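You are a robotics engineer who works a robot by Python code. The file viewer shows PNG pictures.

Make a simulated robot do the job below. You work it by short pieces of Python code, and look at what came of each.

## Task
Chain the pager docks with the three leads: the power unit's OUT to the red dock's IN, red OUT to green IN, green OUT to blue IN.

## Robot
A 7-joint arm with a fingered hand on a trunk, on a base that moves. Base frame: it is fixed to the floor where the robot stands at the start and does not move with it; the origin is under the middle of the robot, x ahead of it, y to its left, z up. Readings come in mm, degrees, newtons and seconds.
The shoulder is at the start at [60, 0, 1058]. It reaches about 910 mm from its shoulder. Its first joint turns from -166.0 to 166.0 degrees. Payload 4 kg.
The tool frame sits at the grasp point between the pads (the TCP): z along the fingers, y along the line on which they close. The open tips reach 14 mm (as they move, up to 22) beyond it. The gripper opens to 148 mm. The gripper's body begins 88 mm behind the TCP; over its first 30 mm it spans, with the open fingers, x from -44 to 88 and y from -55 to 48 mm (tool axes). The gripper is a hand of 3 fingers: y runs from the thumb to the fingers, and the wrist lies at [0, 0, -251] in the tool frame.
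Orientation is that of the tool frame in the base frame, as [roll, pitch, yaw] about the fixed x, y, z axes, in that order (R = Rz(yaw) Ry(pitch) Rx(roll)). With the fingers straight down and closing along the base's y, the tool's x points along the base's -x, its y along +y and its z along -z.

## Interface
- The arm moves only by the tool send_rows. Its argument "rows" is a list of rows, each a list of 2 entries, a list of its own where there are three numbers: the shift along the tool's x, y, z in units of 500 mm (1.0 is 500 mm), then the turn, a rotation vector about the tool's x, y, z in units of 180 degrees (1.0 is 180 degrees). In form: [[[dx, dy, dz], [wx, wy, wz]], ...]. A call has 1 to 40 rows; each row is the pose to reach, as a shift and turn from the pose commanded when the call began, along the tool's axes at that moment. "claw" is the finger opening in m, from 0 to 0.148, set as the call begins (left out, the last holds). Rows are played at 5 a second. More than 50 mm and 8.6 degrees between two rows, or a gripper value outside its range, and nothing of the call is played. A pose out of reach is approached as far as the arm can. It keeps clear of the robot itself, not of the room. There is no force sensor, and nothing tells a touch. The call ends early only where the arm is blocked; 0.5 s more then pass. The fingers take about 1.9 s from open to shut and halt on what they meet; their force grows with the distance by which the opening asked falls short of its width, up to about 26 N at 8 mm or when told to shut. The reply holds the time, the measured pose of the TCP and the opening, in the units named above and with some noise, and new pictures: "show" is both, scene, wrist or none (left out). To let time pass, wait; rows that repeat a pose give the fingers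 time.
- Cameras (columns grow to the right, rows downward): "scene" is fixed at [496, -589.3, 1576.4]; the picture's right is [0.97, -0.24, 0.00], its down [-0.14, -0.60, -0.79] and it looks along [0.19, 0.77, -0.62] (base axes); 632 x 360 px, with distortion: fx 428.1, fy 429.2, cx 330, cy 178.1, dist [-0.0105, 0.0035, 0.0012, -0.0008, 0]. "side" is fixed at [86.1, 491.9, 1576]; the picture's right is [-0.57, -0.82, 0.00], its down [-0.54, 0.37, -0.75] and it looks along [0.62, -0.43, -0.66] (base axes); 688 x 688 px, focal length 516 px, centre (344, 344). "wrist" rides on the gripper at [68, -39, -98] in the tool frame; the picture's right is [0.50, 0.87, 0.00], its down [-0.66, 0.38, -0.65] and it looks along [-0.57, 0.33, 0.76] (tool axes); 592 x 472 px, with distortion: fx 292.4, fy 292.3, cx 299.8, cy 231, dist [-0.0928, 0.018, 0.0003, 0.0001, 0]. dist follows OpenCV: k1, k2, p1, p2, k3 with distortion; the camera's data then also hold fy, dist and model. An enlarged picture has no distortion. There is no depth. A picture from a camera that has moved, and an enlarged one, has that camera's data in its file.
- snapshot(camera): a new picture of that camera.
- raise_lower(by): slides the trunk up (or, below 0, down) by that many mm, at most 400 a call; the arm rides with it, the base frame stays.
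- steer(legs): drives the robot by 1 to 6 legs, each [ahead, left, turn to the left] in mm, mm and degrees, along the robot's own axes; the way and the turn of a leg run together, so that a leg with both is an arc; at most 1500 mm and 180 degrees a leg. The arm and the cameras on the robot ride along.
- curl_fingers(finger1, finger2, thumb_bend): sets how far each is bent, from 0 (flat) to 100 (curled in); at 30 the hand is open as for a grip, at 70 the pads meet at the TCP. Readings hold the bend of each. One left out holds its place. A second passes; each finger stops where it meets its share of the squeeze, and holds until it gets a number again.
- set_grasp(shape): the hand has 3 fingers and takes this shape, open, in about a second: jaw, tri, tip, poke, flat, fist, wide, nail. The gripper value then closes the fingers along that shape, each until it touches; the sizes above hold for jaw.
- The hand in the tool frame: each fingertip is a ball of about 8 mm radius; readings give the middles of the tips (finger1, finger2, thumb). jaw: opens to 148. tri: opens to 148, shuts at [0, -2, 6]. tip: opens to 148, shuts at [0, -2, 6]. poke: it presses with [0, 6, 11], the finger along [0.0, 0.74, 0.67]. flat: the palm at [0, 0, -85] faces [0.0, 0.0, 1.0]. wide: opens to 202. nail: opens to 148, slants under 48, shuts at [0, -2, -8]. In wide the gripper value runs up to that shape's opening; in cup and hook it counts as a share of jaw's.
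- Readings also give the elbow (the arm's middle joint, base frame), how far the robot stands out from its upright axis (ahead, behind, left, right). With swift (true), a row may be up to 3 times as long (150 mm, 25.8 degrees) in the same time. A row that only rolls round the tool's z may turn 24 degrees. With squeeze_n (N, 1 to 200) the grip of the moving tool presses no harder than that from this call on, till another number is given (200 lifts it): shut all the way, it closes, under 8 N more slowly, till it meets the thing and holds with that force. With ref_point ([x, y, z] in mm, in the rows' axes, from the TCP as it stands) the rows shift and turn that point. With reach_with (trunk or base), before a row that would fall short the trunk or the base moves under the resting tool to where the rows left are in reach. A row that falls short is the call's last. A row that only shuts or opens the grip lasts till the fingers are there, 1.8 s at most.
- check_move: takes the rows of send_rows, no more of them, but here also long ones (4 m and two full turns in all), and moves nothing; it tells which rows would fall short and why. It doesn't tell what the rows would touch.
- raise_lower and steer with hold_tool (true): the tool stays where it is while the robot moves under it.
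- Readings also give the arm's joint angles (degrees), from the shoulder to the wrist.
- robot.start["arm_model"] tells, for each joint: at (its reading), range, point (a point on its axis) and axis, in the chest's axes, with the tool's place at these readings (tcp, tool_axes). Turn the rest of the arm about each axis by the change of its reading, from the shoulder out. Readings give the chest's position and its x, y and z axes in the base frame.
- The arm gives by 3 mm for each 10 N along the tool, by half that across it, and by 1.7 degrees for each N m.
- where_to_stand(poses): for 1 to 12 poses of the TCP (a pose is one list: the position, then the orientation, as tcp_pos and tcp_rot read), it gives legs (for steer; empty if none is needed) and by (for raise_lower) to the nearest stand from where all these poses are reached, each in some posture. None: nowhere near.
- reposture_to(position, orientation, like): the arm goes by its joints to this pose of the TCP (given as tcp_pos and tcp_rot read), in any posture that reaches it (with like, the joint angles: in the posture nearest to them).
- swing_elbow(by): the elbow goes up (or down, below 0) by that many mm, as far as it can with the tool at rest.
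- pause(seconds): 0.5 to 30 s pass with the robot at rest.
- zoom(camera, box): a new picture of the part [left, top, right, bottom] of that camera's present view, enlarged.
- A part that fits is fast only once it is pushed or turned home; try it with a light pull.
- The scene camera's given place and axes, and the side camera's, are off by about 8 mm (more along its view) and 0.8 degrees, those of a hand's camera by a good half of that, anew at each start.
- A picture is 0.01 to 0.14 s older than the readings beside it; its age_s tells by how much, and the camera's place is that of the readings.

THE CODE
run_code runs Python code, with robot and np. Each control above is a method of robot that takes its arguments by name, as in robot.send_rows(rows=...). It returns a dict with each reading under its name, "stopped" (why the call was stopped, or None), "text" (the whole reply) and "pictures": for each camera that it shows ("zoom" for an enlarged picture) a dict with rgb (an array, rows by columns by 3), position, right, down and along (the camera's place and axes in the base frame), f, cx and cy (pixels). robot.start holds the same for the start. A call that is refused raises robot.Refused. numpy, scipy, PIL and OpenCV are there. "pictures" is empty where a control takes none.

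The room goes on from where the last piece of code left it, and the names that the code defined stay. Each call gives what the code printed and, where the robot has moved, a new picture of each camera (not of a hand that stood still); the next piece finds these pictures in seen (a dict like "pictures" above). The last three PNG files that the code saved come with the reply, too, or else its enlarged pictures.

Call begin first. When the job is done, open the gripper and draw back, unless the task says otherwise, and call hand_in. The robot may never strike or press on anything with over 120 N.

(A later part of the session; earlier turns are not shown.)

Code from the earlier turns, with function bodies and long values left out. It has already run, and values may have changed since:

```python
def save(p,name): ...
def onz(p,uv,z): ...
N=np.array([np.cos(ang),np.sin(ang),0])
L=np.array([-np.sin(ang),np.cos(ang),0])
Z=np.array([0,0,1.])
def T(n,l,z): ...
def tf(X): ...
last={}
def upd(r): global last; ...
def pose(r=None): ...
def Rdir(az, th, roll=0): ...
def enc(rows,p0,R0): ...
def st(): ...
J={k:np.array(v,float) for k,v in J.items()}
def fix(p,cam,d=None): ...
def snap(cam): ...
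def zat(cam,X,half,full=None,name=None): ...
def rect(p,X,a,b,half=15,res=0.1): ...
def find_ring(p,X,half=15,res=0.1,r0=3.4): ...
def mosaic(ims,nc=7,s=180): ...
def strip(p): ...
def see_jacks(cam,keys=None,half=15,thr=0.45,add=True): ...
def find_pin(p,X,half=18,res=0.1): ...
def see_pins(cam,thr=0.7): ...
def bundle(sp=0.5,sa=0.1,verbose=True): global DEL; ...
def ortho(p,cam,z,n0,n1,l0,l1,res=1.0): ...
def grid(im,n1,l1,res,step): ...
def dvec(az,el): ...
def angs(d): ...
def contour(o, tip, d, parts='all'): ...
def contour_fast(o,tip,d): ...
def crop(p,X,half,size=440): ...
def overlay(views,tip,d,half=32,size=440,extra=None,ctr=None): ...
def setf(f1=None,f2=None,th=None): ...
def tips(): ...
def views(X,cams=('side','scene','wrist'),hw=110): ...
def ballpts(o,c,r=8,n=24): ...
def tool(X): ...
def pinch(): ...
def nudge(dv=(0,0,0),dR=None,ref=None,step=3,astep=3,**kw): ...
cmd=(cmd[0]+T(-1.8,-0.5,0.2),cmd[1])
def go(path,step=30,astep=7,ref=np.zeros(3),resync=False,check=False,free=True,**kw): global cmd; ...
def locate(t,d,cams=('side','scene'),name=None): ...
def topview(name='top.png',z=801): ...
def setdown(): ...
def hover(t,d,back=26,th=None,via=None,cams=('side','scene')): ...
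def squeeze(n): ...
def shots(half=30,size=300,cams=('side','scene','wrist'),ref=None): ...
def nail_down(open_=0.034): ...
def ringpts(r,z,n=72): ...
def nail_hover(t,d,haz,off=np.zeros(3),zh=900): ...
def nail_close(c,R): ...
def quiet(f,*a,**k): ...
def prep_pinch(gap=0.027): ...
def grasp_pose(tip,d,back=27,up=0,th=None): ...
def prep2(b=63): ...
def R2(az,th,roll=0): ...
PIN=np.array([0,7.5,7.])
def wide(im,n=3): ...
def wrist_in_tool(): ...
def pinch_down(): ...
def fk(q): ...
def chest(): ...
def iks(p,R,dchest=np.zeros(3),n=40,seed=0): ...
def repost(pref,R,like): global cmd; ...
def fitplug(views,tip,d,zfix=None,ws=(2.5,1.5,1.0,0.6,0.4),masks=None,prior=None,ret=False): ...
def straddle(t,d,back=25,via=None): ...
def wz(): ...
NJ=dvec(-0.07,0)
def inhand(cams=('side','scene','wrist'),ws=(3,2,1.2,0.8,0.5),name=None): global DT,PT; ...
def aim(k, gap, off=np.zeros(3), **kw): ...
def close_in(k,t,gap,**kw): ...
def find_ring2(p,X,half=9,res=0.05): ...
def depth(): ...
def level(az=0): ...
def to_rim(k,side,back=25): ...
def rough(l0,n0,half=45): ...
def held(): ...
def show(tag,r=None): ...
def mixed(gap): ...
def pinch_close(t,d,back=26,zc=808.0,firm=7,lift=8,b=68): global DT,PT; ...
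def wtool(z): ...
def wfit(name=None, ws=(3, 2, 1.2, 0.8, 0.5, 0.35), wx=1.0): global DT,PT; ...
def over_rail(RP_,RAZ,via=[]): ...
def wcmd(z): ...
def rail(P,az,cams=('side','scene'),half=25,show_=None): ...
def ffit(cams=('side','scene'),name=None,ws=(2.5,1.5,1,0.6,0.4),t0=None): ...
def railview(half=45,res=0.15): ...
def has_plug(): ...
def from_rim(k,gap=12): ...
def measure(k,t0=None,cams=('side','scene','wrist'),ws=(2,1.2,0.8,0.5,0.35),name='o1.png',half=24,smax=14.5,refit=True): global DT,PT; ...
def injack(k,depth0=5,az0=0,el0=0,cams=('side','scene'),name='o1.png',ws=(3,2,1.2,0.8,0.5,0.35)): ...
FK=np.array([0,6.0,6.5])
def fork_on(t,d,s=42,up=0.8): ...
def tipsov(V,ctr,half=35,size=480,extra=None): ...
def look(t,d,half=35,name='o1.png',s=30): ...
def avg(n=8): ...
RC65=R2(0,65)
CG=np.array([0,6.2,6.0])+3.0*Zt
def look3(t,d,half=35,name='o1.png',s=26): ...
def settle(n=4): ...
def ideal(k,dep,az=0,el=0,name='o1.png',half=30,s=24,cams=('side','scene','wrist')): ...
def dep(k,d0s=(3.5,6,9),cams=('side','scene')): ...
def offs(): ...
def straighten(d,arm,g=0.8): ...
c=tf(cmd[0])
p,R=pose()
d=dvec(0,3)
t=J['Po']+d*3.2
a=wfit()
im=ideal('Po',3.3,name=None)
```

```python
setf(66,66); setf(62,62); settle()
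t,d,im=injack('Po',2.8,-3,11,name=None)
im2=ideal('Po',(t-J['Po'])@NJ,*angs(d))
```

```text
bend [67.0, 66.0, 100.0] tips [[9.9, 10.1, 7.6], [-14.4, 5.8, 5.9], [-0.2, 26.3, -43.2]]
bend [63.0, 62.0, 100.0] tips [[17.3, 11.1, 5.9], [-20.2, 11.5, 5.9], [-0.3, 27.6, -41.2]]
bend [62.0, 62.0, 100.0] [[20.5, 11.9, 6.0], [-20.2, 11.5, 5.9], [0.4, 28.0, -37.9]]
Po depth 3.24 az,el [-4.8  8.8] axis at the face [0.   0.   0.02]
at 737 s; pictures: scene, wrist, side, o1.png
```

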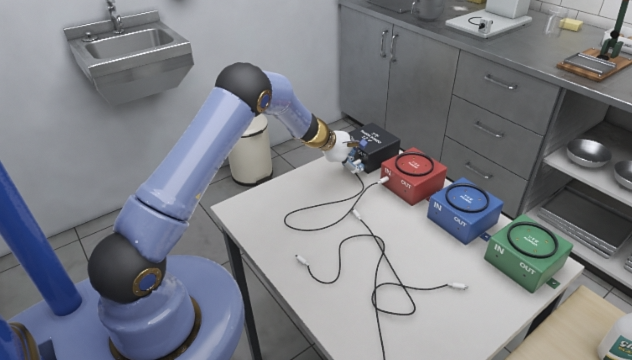

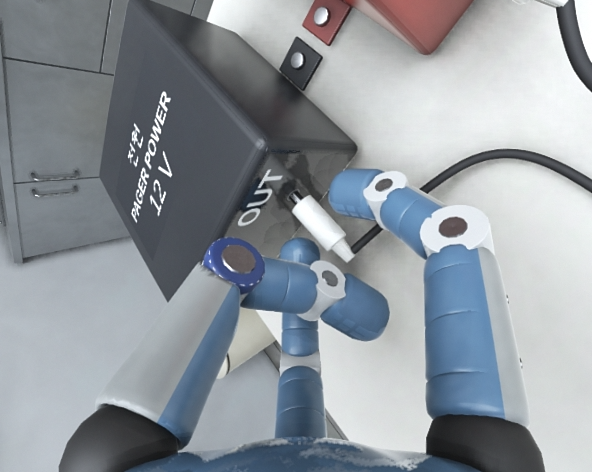

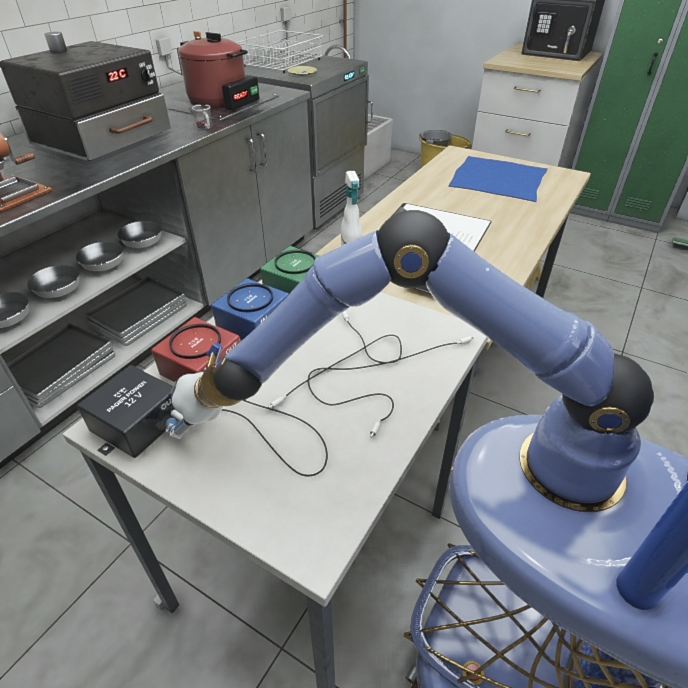

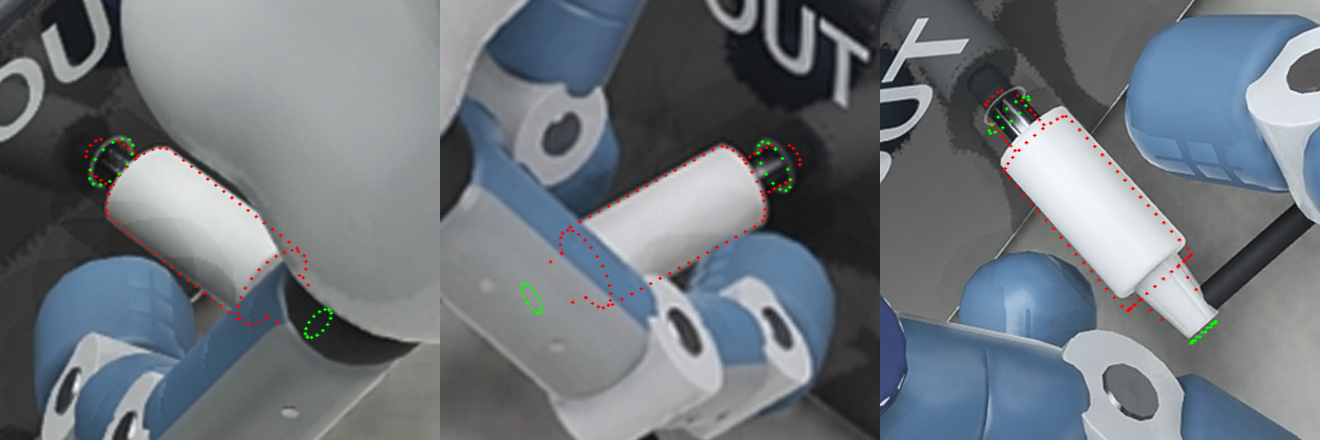

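```python
def to_cage(k):
    p=cmd[0]+cmd[1]@FK; j=tf(J[k])
    path=[(p+Z*20-N*2,cmd[1]),(T(845,j[1],885),cmd[1]),(T(830,j[1],890),RC65)]
    s=go(path,ref=FK,check=True); print(s)
    if 'every row' not in s: return False
    go(path[:1],ref=FK,step=5); go(path[1:],ref=FK,step=10,astep=4); st()
    squeeze(26); quiet(setf,48,48); quiet(setf,th=60); quiet(settle); quiet(setf,62,62,60); settle(); squeeze(5)
    return True
def cage_on(k,t,d,s=40.5):
    p=t-d*s
    path=[(p+Z*25-N*3,RC65),(p+Z*8,RC65),(p,RC65)]
    s=go(path,ref=CG,check=True); print(s)
    if 'every row' not in s: return
    go(path[:1],ref=CG,step=7); upd(robot.pause(seconds=0.5)); go(path[1:2],ref=CG,step=4); go(path[2:],ref=CG,step=3); upd(robot.pause(seconds=0.5)); st()
if to_cage('Po'):
    t,d,im=injack('Po',3.2,*angs(d),name=None)
    a=ideal('Po',(t-J['Po'])@NJ,*angs(d),half=45)
```

```text
every row is in reach
fingertips at the last pose, as now bent (base frame): [[753.0, 343.0, 885.0], [737.0, 379.0, 886.0], [702.0, 342.0, 889.0]]
tcp(n,l,z) [826.78  27.06 898.9 ] err [0.1  0.29 0.54] [ 0.   -0.    0.21] q [-17.7, 43.8, 16.1, 112.1, 41.4, -50.3, 152.4] trunk [-493.0, 97.0]
bend [62.0, 62.0, 60.0] [[19.7, 11.5, 6.7], [-19.8, 11.0, 5.7], [-0.2, -27.0, 6.5]]
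Po depth 3.32 az,el [-4.2  8.3] axis at the face [ 0.    0.05 -0.08]
at 747 s; pictures: scene, wrist, side, o1.png
```

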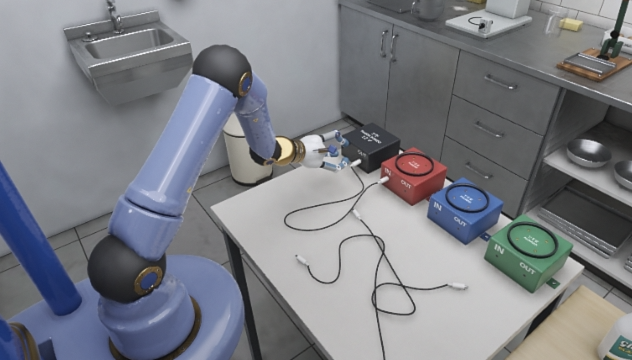

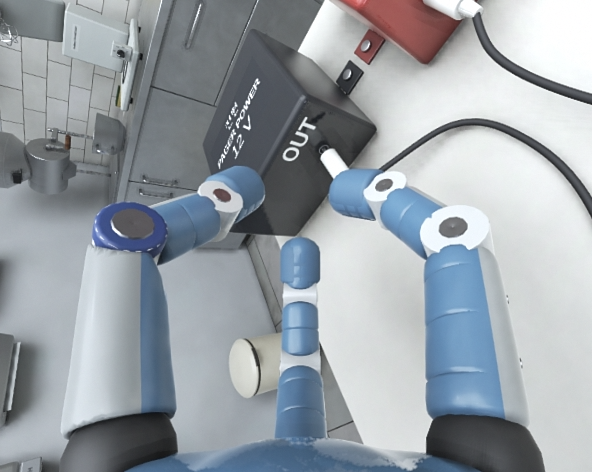

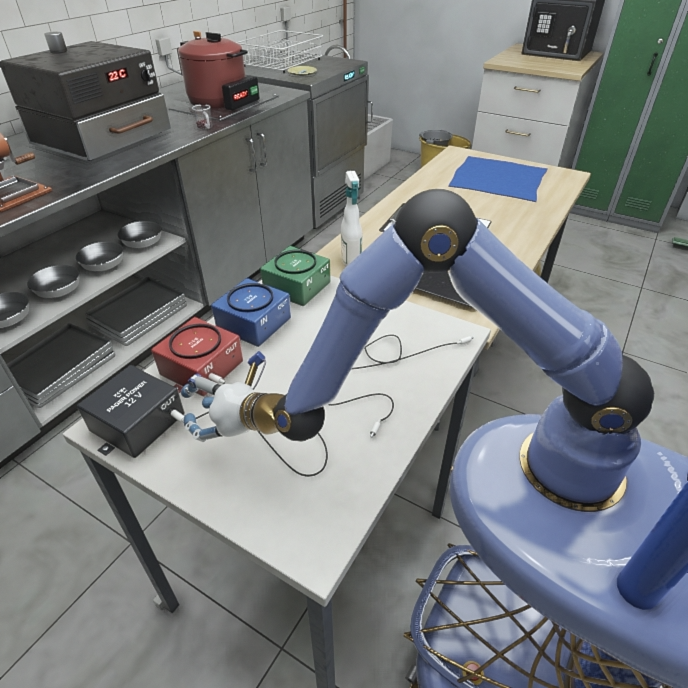

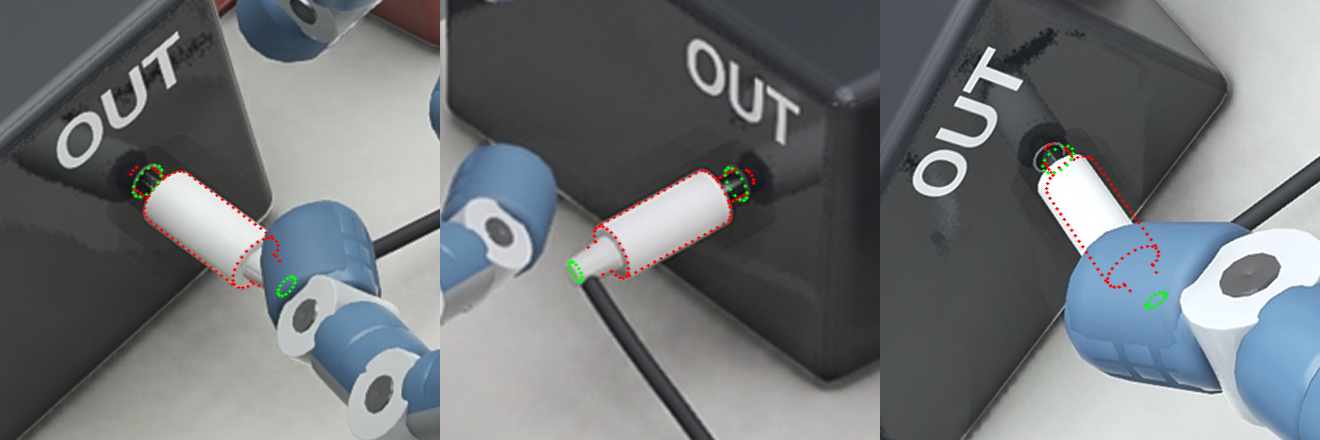

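```python
cage_on('Po',t,d,s=40)
a=ideal('Po',(t-J['Po'])@NJ,*angs(d),half=36)
```

```text
every row is in reach
fingertips at the last pose, as now bent (base frame): [[789.0, 362.0, 824.0], [773.0, 399.0, 825.0], [796.0, 387.0, 859.0]]
tcp(n,l,z) [867.31  28.83 837.1 ] err [-0.12 -0.39  0.35] [0.07 0.07 0.07] q [-17.0, 56.0, 15.0, 100.9, 36.9, -50.4, 153.0] trunk [-493.0, 97.0]
at 752 s; pictures: scene, wrist, side, o1.png
```

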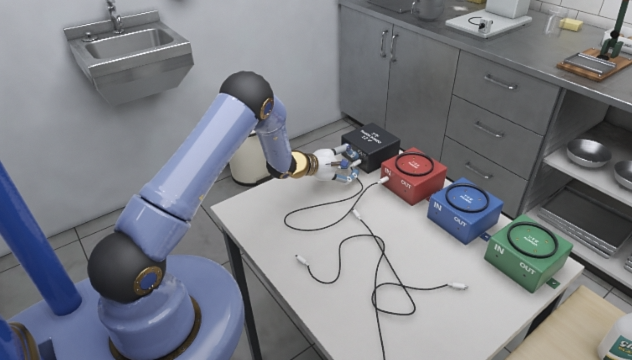

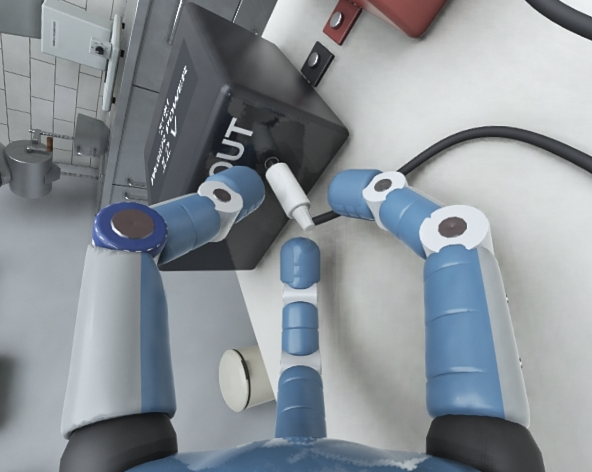

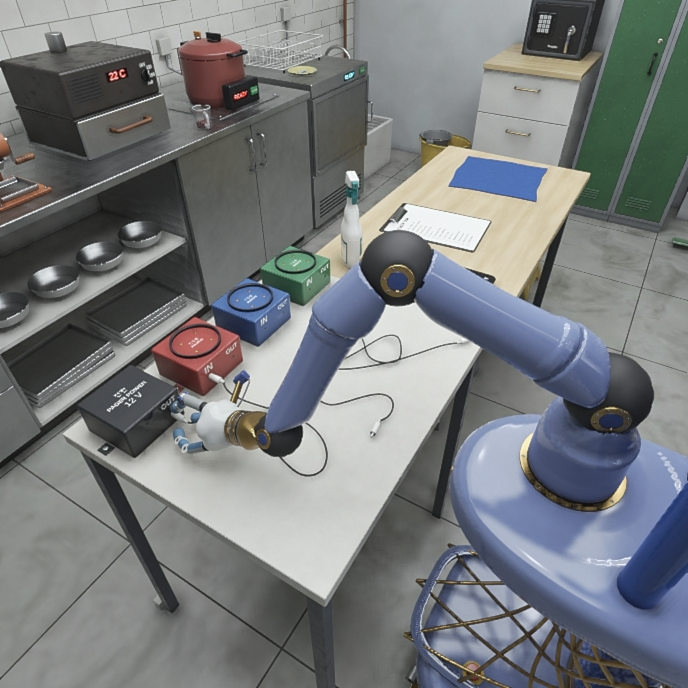

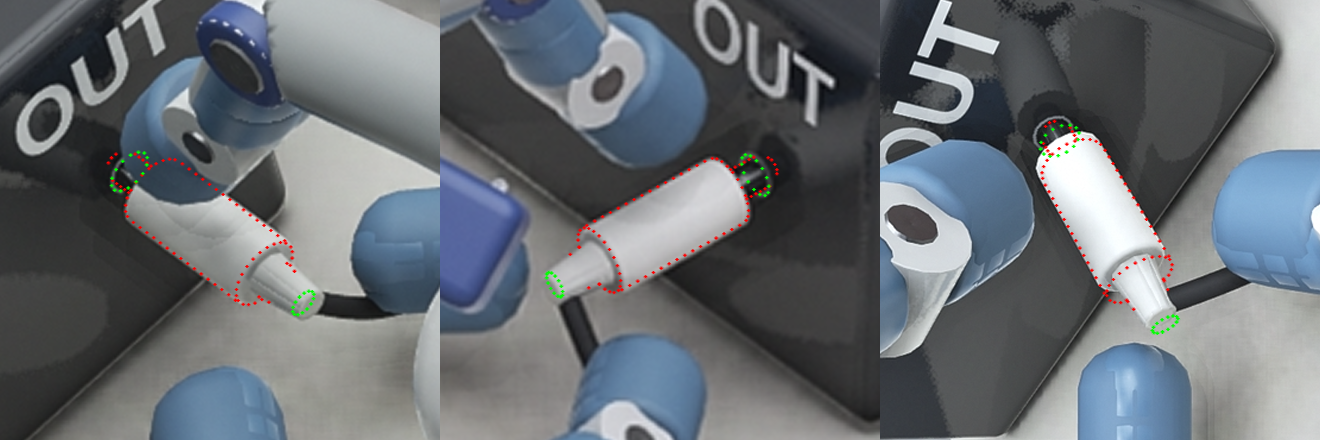

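```python
def cage_close(k,d0=3.5):
    quiet(setf,68.2,68.2,66.0); settle()
    go([(J[k]+NJ*(d0-39.5),RC65)],ref=CG,step=1.5,free=False)
    quiet(setf,th=68); settle(); st()
    return ideal(k,d0)
a=cage_close('Po')
```

```text
bend [67.0, 68.0, 65.0] [[11.0, 6.3, 5.2], [-10.8, 5.4, 6.0], [-1.0, -15.7, 4.8]]
bend [68.0, 68.0, 68.0] [[10.2, 5.6, 5.7], [-10.8, 5.5, 7.4], [-0.3, -12.1, 6.1]]
tcp(n,l,z) [866.71  28.22 842.2 ] err [-0.89  1.51  0.2 ] [0.1 0.1 0.1] q [-16.7, 55.1, 15.1, 101.5, 37.1, -50.0, 152.8] trunk [-493.0, 97.0]
at 760 s; pictures: scene, wrist, side, o1.png
```

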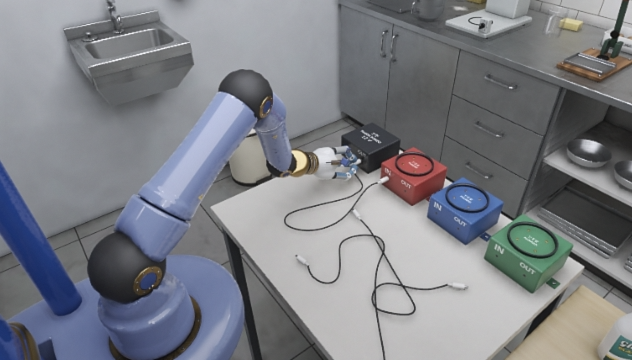

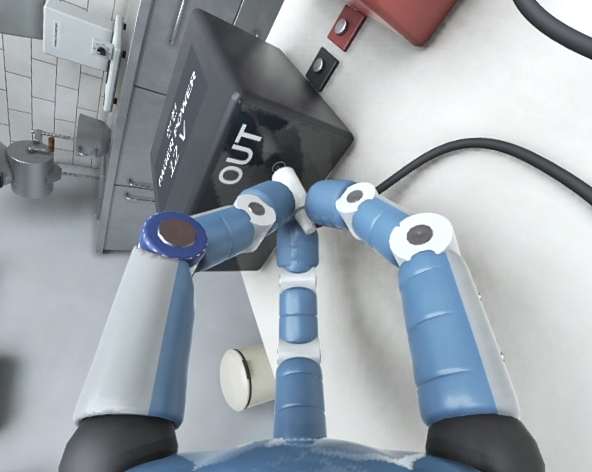

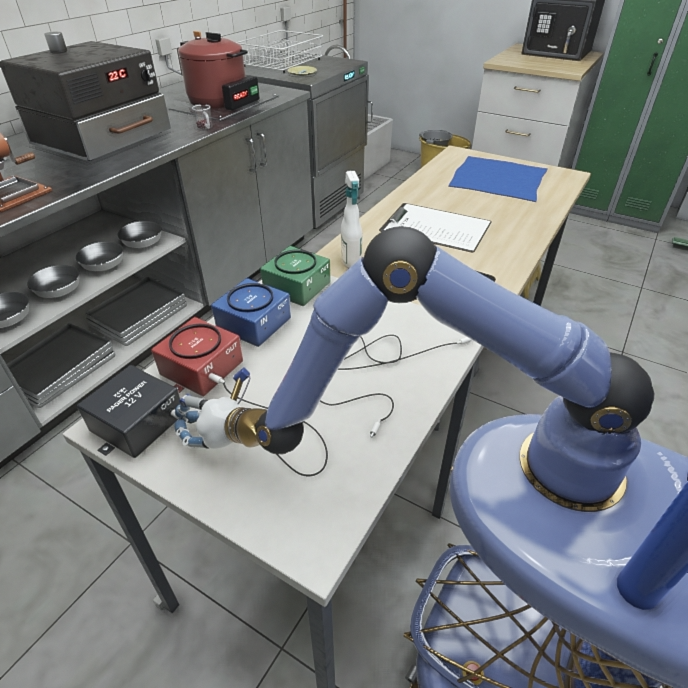

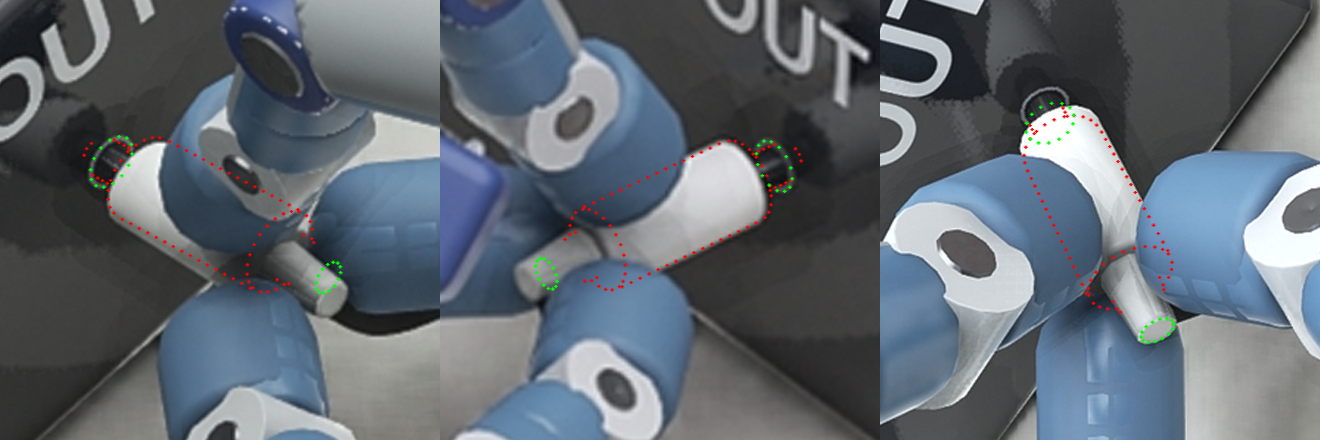

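```python
def tri_px(k,px,half=30,s=24,cams=('side','scene')):
    V=views(J[k]-NJ*20,cams=cams,hw=120); A=np.zeros((3,3)); b=np.zeros(3); rays=[]
    for i,(v,(u,w)) in enumerate(zip(V,px)):
        c=crop(v,J[k]-NJ*(s-3.5),half,440); u=u-440*(u//440); w=w-440*(w//440)
        r=np.array(c['along'])+np.array(c['right'])*(u-c['cx'])/c['f']+np.array(c['down'])*(w-c['cy'])/c['f']; r/=np.linalg.norm(r)
        M=np.eye(3)-np.outer(r,r); A+=M; b+=M@c['position']; rays.append((M,c['position']))
    X=np.linalg.solve(A,b); print('relative to the jack',tf(X-J[k]),'miss',[round(float(np.linalg.norm(M@(X-o))),2) for M,o in rays]); return X
X=tri_px('Po',[(332,300),(522,282)])
```

```text
relative to the jack [-43.02   2.04  -1.31] miss [0.18, 0.18]
at 760 s; pictures: 2040_zoom.png, 2042_zoom.png
```

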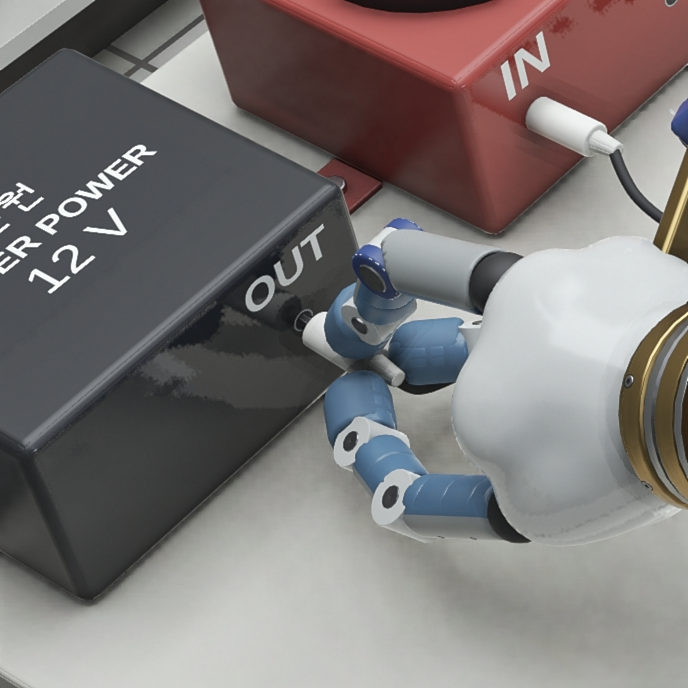

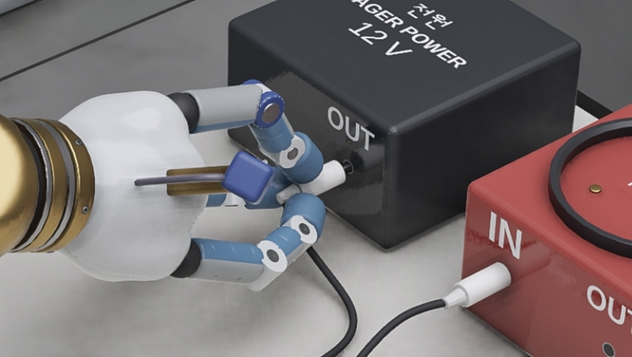

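```python
nudge(-L*1.6+Z*1.7+N*1.0,ref=CG,free=False,step=1.2,squeeze_n=26); setf(70,70,69); st()
ims=[ideal('Po',3.5,name=None)]
nudge(N*5.0,ref=CG,free=False,step=1.3); st(); print(last['bend'],last['fingertips']); o=dep('Po',(4,5.5,7))
ims.append(ideal('Po',o[1],name=None)); save(np.vstack(ims),'o1.png')
```

```text
bend [69.0, 67.0, 69.0] tips [[8.3, 4.2, 6.8], [-11.5, 4.5, 8.0], [-0.1, -11.2, 7.3]]
tcp(n,l,z) [865.86  27.06 843.5 ] err [-2.73  1.95 -0.2 ] [-0.   0.1  0.2] q [-16.4, 54.7, 15.1, 101.8, 36.9, -49.8, 152.9] trunk [-493.0, 97.0]
tcp(n,l,z) [869.28  26.86 844.5 ] err [-4.32  1.75  0.8 ] [-0.1  0.2  0.1] q [-16.4, 55.0, 15.0, 101.0, 37.1, -49.2, 152.4] trunk [-493.0, 97.0]
[68.0, 69.0, 69.0] [[10.6, 5.6, 6.7], [-6.4, 5.8, 5.1], [-0.1, -9.1, 6.5]]
Po depth fits [4.95, 4.94, 4.95]
at 763 s; pictures: scene, wrist, side, o1.png
```

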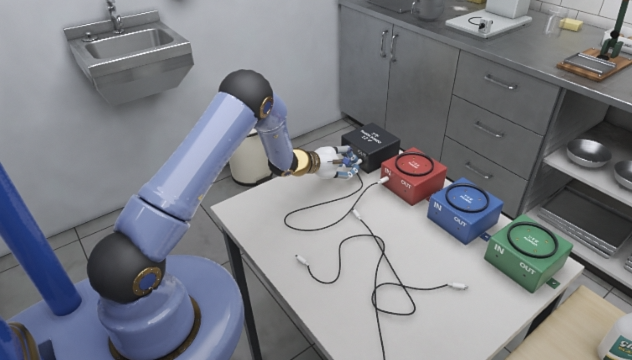

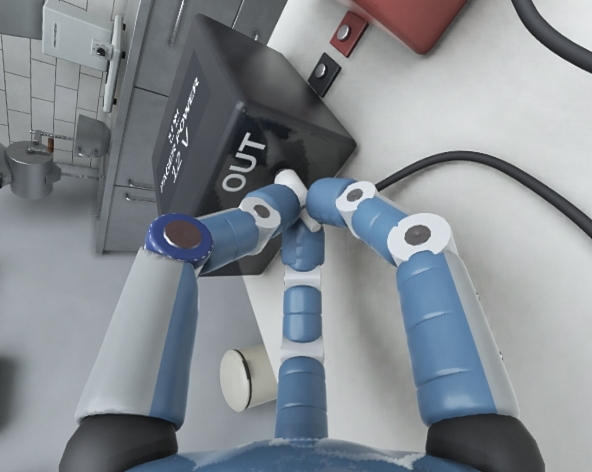

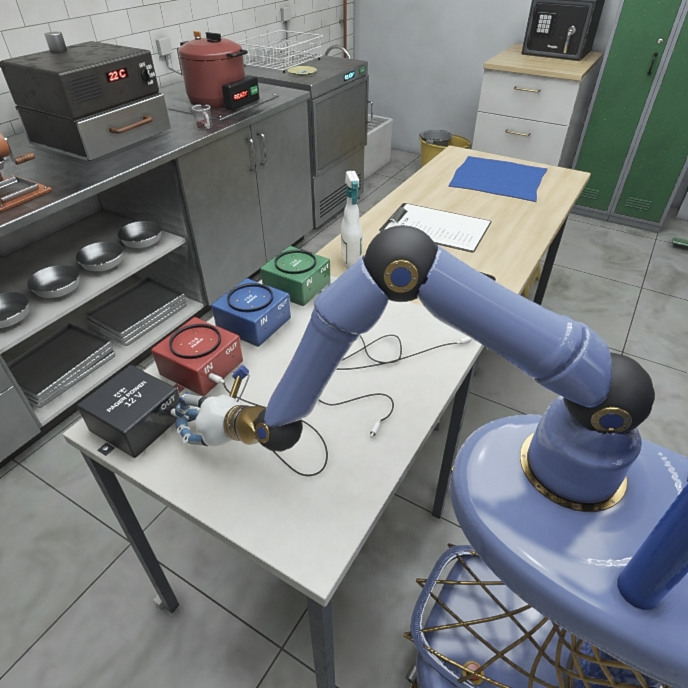

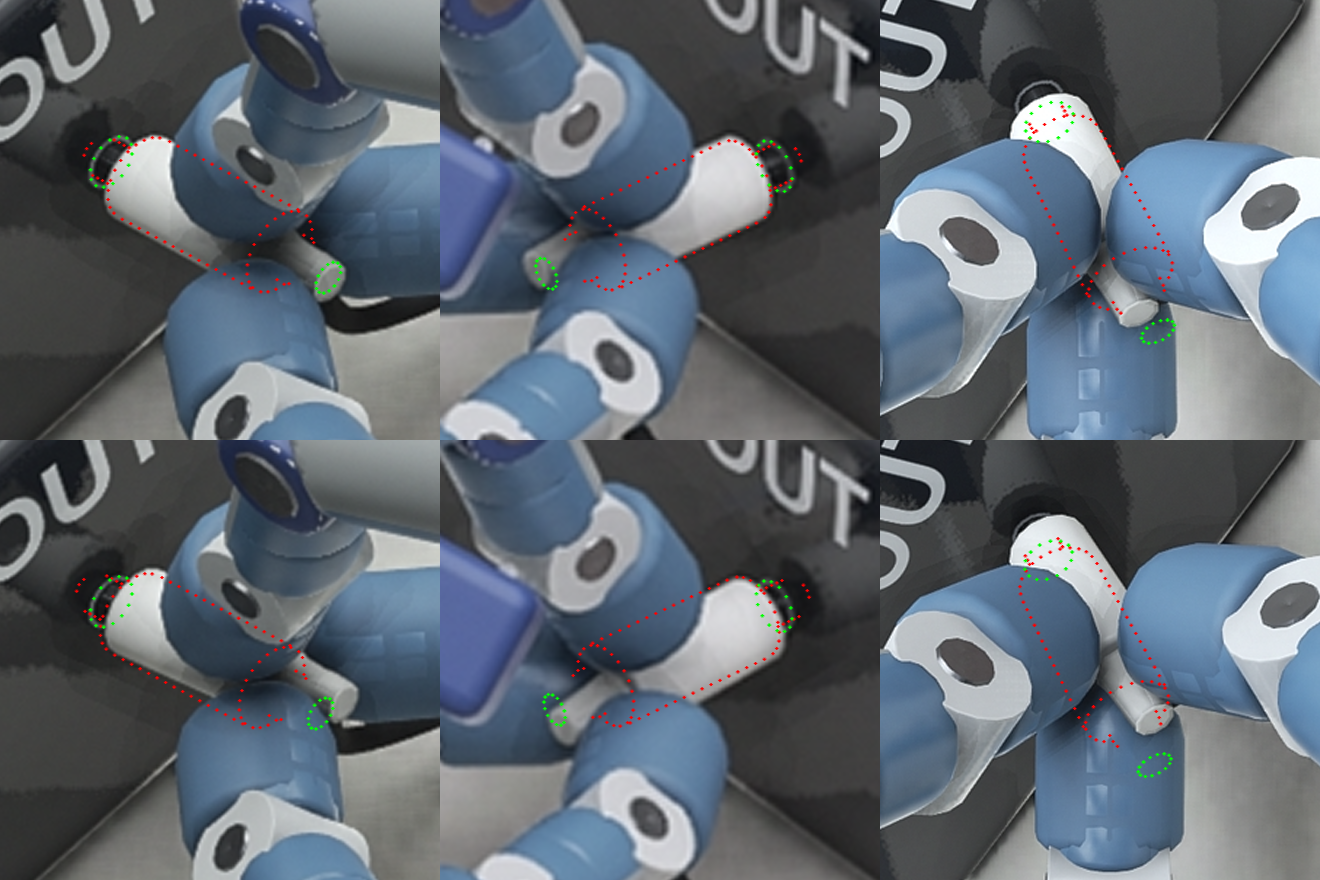

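```python
X=tri_px('Po',[(345,705),(559,728)]); e=X-J['Po']; e-=NJ*(e@NJ)
nudge(-e*0.8,ref=CG,free=False,step=1.0); st(); print(last['bend'],last['fingertips']); o=dep('Po',(5,6.5,8))
ims=[ideal('Po',o[1],name=None)]
nudge(N*3.0,ref=CG,free=False,step=1.0); st(); print(last['bend'],last['fingertips']); o=dep('Po',(6,7.5,9))
ims.append(ideal('Po',o[1],name=None)); save(np.vstack(ims),'o1.png')
```

```text
relative to the jack [-40.74  -3.    -0.46] miss [0.15, 0.15]
tcp(n,l,z) [869.85  29.12 843.8 ] err [-3.76  1.58 -0.27] [-0.  -0.1  0. ] q [-16.8, 55.2, 15.1, 100.5, 37.8, -49.5, 152.0] trunk [-493.0, 97.0]
[68.0, 68.0, 69.0] [[9.6, 6.0, 7.6], [-9.2, 6.9, 7.0], [-0.1, -10.3, 5.5]]
Po depth fits [5.99, 5.98, 5.99]
tcp(n,l,z) [873.03  26.93 844.2 ] err [-3.57 -0.61  0.13] [-0.1  0.  -0.3] q [-16.7, 55.4, 15.0, 100.1, 37.8, -49.3, 151.8] trunk [-493.0, 97.0]
[70.0, 67.0, 69.0] [[6.1, 5.2, 6.2], [-11.9, 4.2, 6.5], [-0.4, -11.7, 6.7]]
Po depth fits [7.92, 7.91, -3.21]
at 766 s; pictures: scene, wrist, side, o1.png
```

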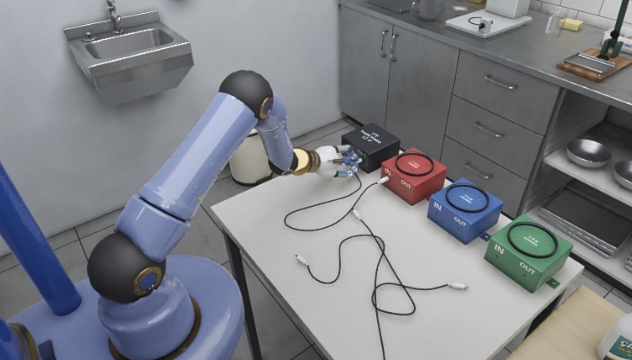

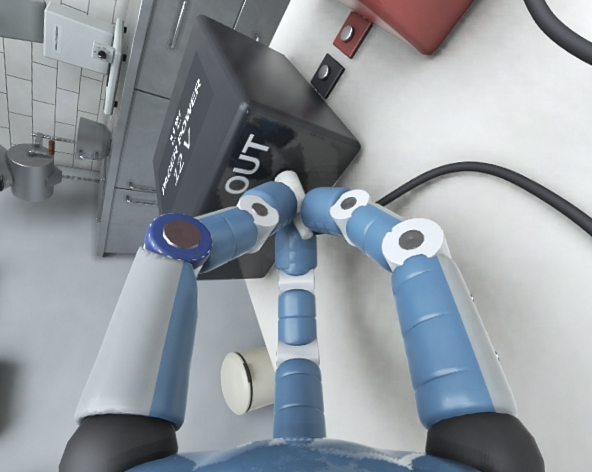

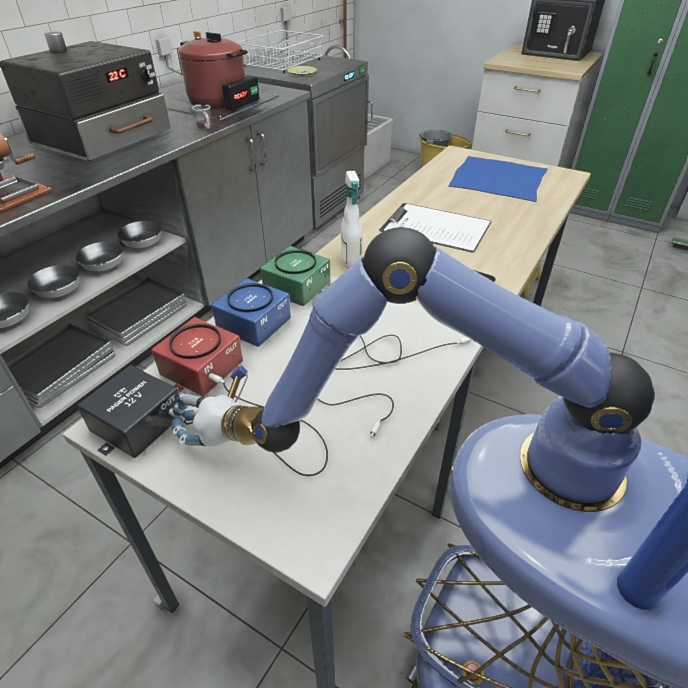

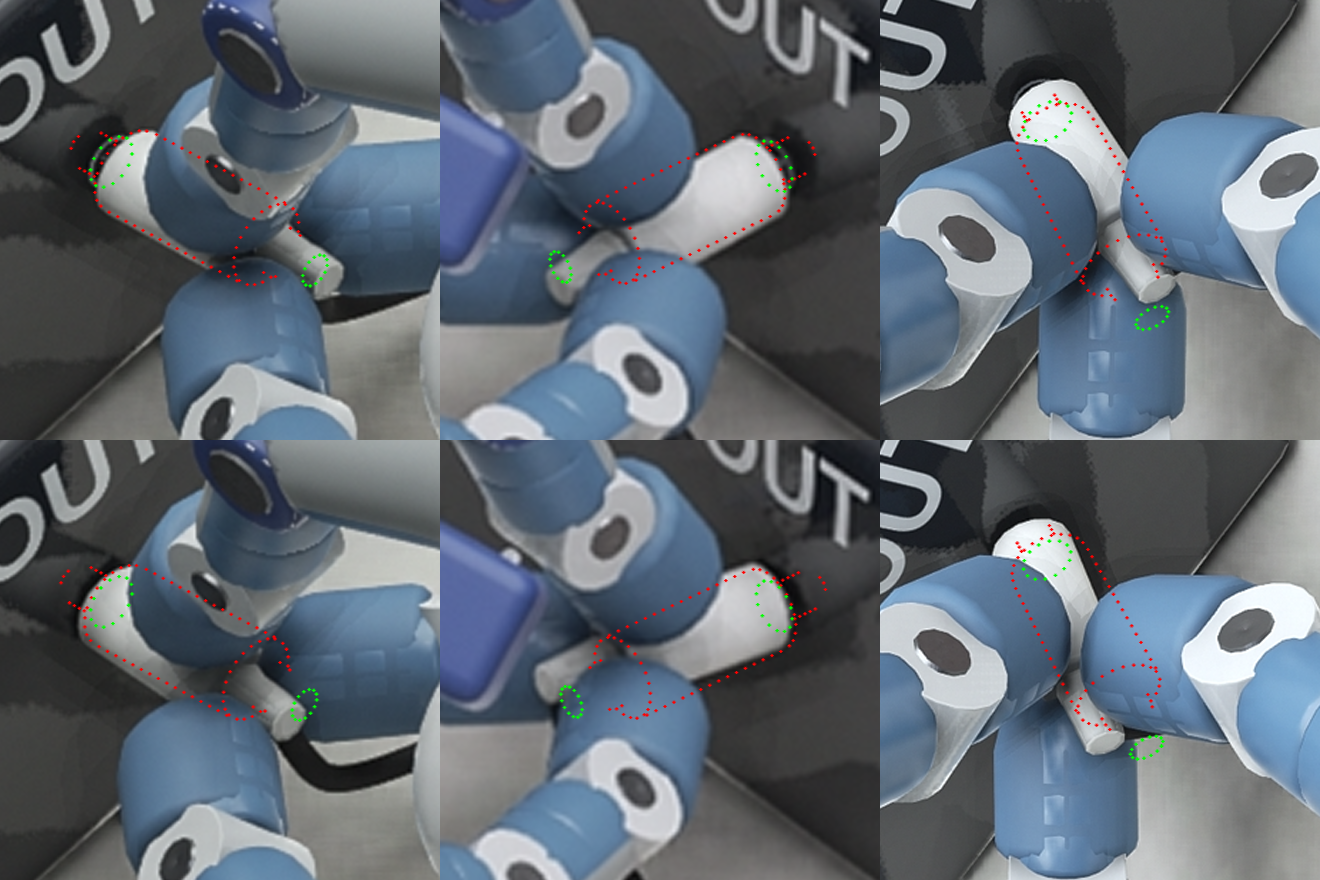

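```python
nudge(-L*2.0+N*1.0,ref=CG,free=False,step=1.0); nudge(N*2.0,ref=CG,free=False,step=1.0); st(); print(last['bend'],last['fingertips']); o=dep('Po',(7,8,9))
ims=[ideal('Po',9.2,name=None)]
p=cmd[0]+cmd[1]@CG; R=cmd[1]
go([(p+Z*1.0,R),(p-L*1.0,R),(p-Z*1.0,R),(p+L*1.0,R),(p,R)],ref=CG,free=False,step=1.0); st(); print(last['bend'],last['fingertips']); o=dep('Po',(7,8,9))
ims.append(ideal('Po',9.2,name=None)); save(np.vstack(ims),'o1.png')
```

```text
off by [-6.12  0.43  0.13] 0.1 None
tcp(n,l,z) [873.48  25.97 844.2 ] err [-6.12  0.43  0.13] [-0.1  0.1 -0. ] q [-16.3, 55.4, 15.0, 100.0, 37.4, -48.9, 151.9] trunk [-493.0, 97.0]
[70.0, 67.0, 69.0] [[5.0, 5.4, 6.1], [-13.0, 4.4, 7.9], [0.3, -11.2, 6.6]]
Po depth fits [7.58, 8.82, -5.1]
off by [-5.73 -1.39  1.03] 0.2 None
tcp(n,l,z) [873.87  24.15 845.1 ] err [-5.73 -1.39  1.03] [-0.1  0.1 -0.1] q [-17.2, 55.1, 13.9, 99.9, 37.7, -48.4, 152.5] trunk [-493.0, 97.0]
[68.0, 67.0, 70.0] [[7.5, 4.7, 8.2], [-9.6, 6.8, 7.3], [0.3, -11.2, 6.6]]
Po depth fits [6.08, 8.37, 9.0]
at 770 s; pictures: scene, wrist, side, o1.png
```

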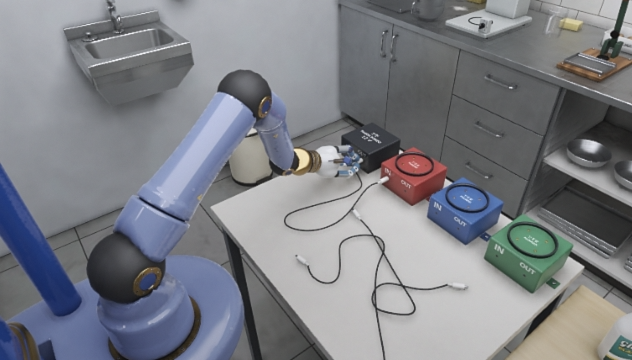

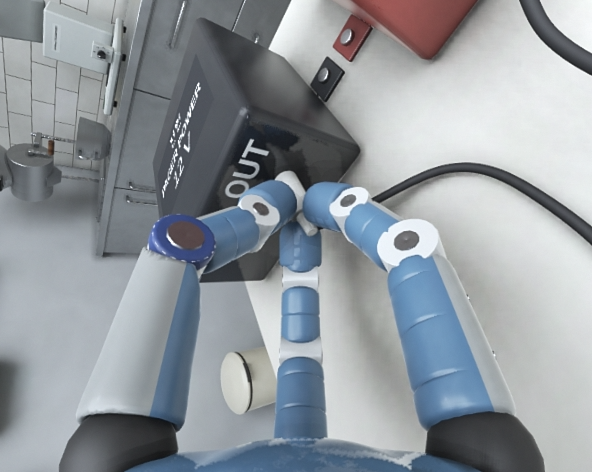

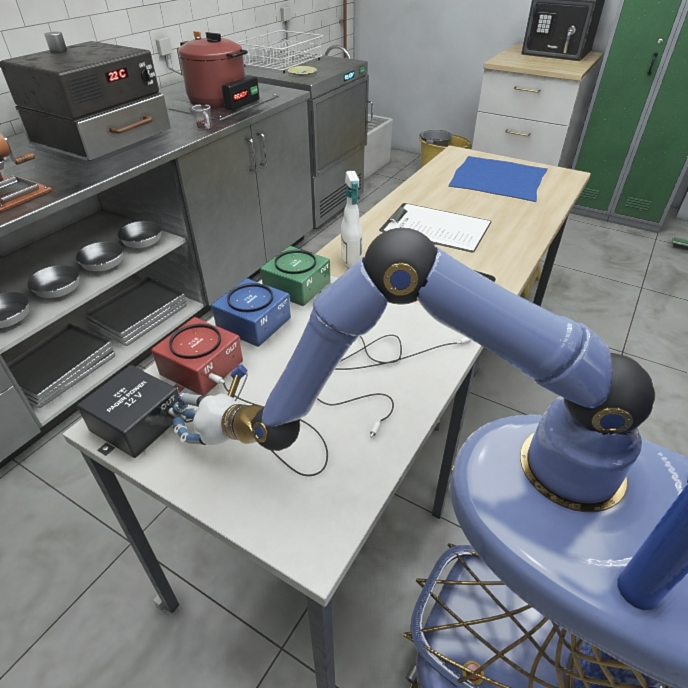

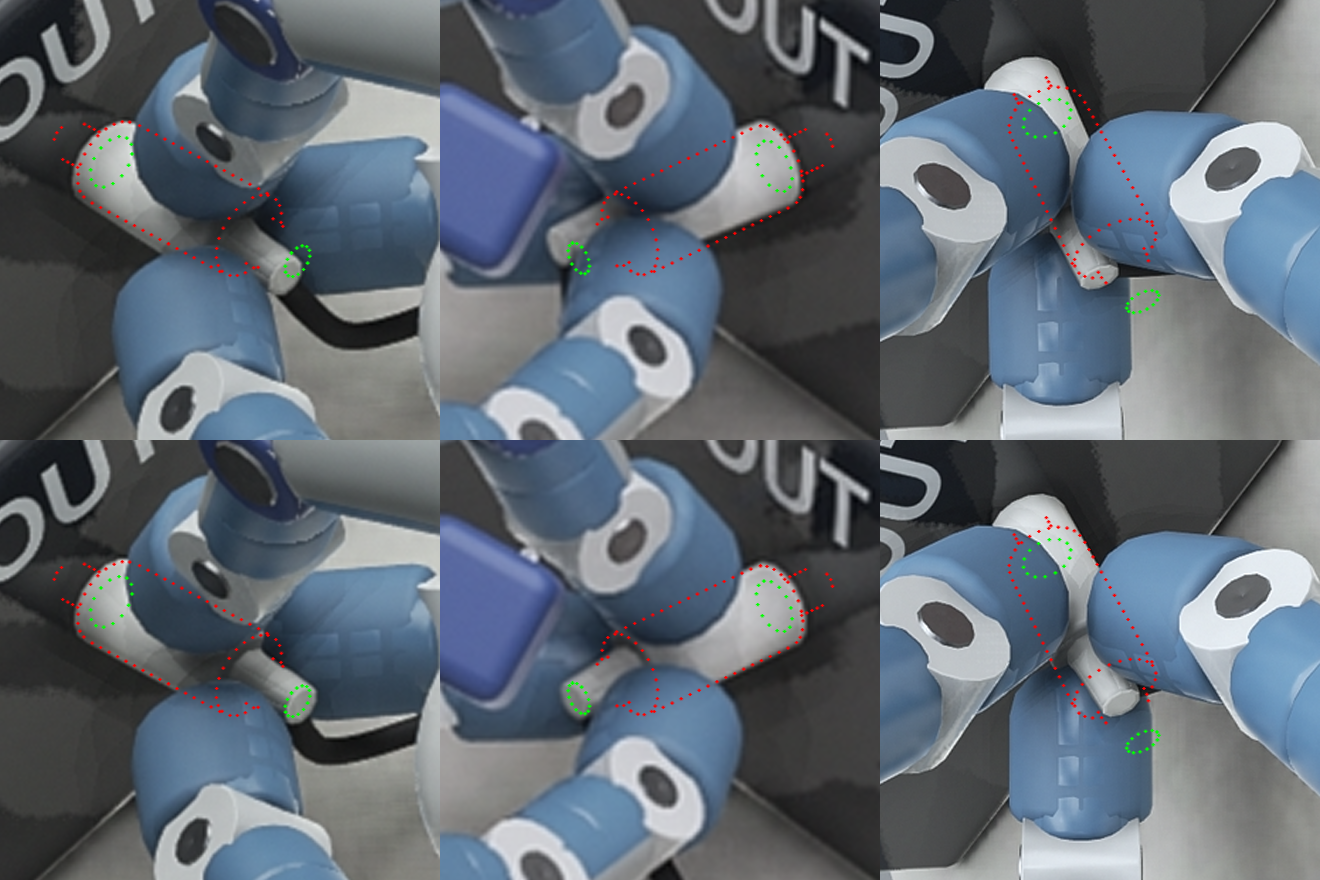

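```python
def cage_off(k,back=5.5):
    nudge(-N*back,ref=CG,free=False,step=2); st()
    quiet(setf,61,61,60); settle()
    p=cmd[0]+cmd[1]@CG
    go([(p+Z*15-N*3,RC65),(p+Z*45-N*40,RC65),(p+Z*80-N*80,RC65)],ref=CG,step=10); st()
    t,d,im=injack(k,9.2,0,0,name=None)
    z=zat('wrist',J[k]-NJ*15,70)
    save(np.hstack([im,crop(z,J[k]-NJ*15,26,440)['rgb']]),'o1.png')
cage_off('Po')
```

```text
tcp(n,l,z) [873.46  24.45 845.  ] err [-0.64 -1.1   0.93] [-0.1 -0.2 -0.1] q [-17.1, 55.1, 14.1, 100.3, 37.4, -49.0, 152.9] trunk [-493.0, 97.0]
bend [61.0, 61.0, 60.0] [[22.6, 12.8, 5.5], [-21.1, 13.2, 6.5], [0.9, -27.0, 6.1]]
tcp(n,l,z) [793.12  24.97 922.8 ] err [-0.73 -0.43 -0.95] [-0.   -0.14 -0.14] q [-18.2, 37.6, 17.9, 119.0, 44.4, -52.2, 152.4] trunk [-493.0, 97.0]
Po depth 9.27 az,el [ 0.8 -0.5] axis at the face [0.   0.03 0.09]
at 776 s; pictures: scene, wrist, side, o1.png
```

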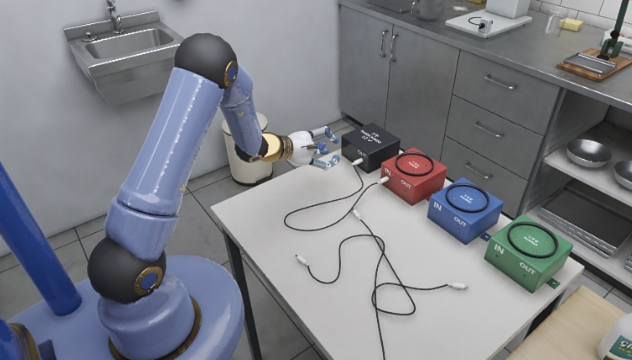

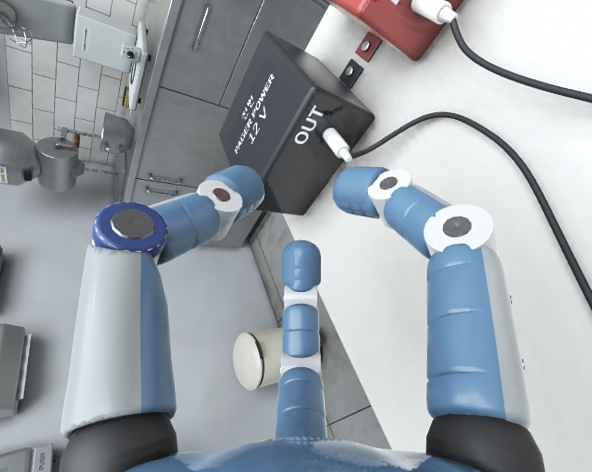

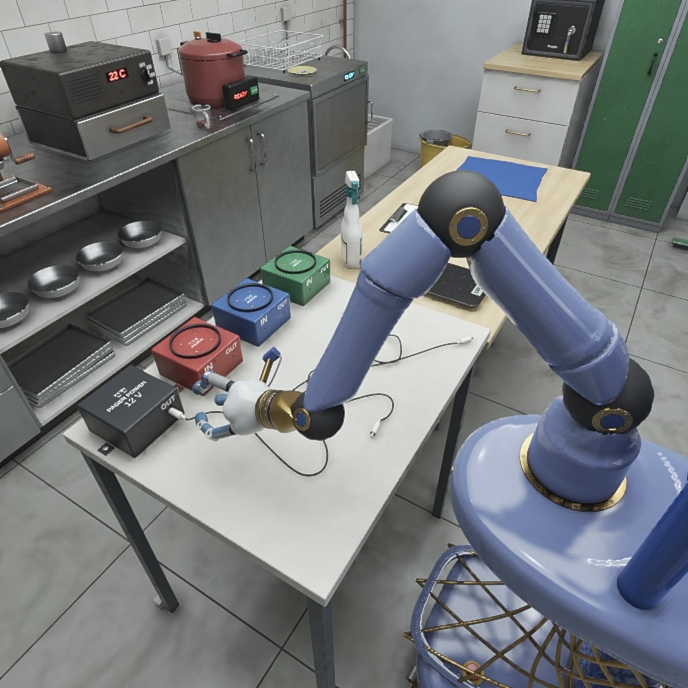

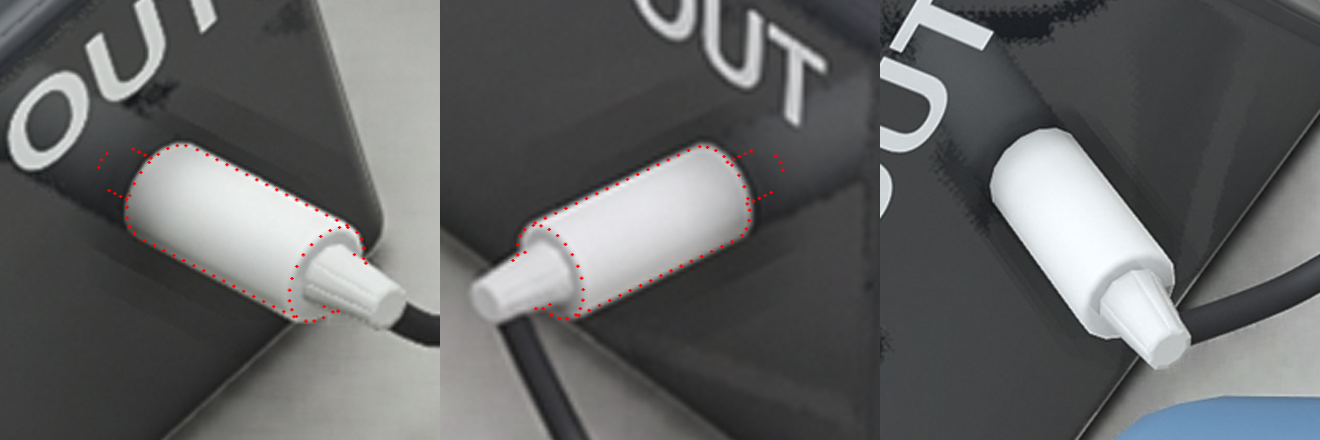

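```python
go([(T(720,60,1010),R2(0,55))],ref=PIN,step=25); st()
topview()
rough(-115,770)
```

```text
tcp(n,l,z) [ 717.21   61.72 1020.2 ] err [-1.02  1.29  0.03] [ 0.14 -0.21  0.21] q [-22.4, 16.4, 22.4, 120.9, 82.3, -38.8, 122.4] trunk [-493.0, 97.0]
at 778 s; pictures: scene, wrist, side, top.png, o2.png
```

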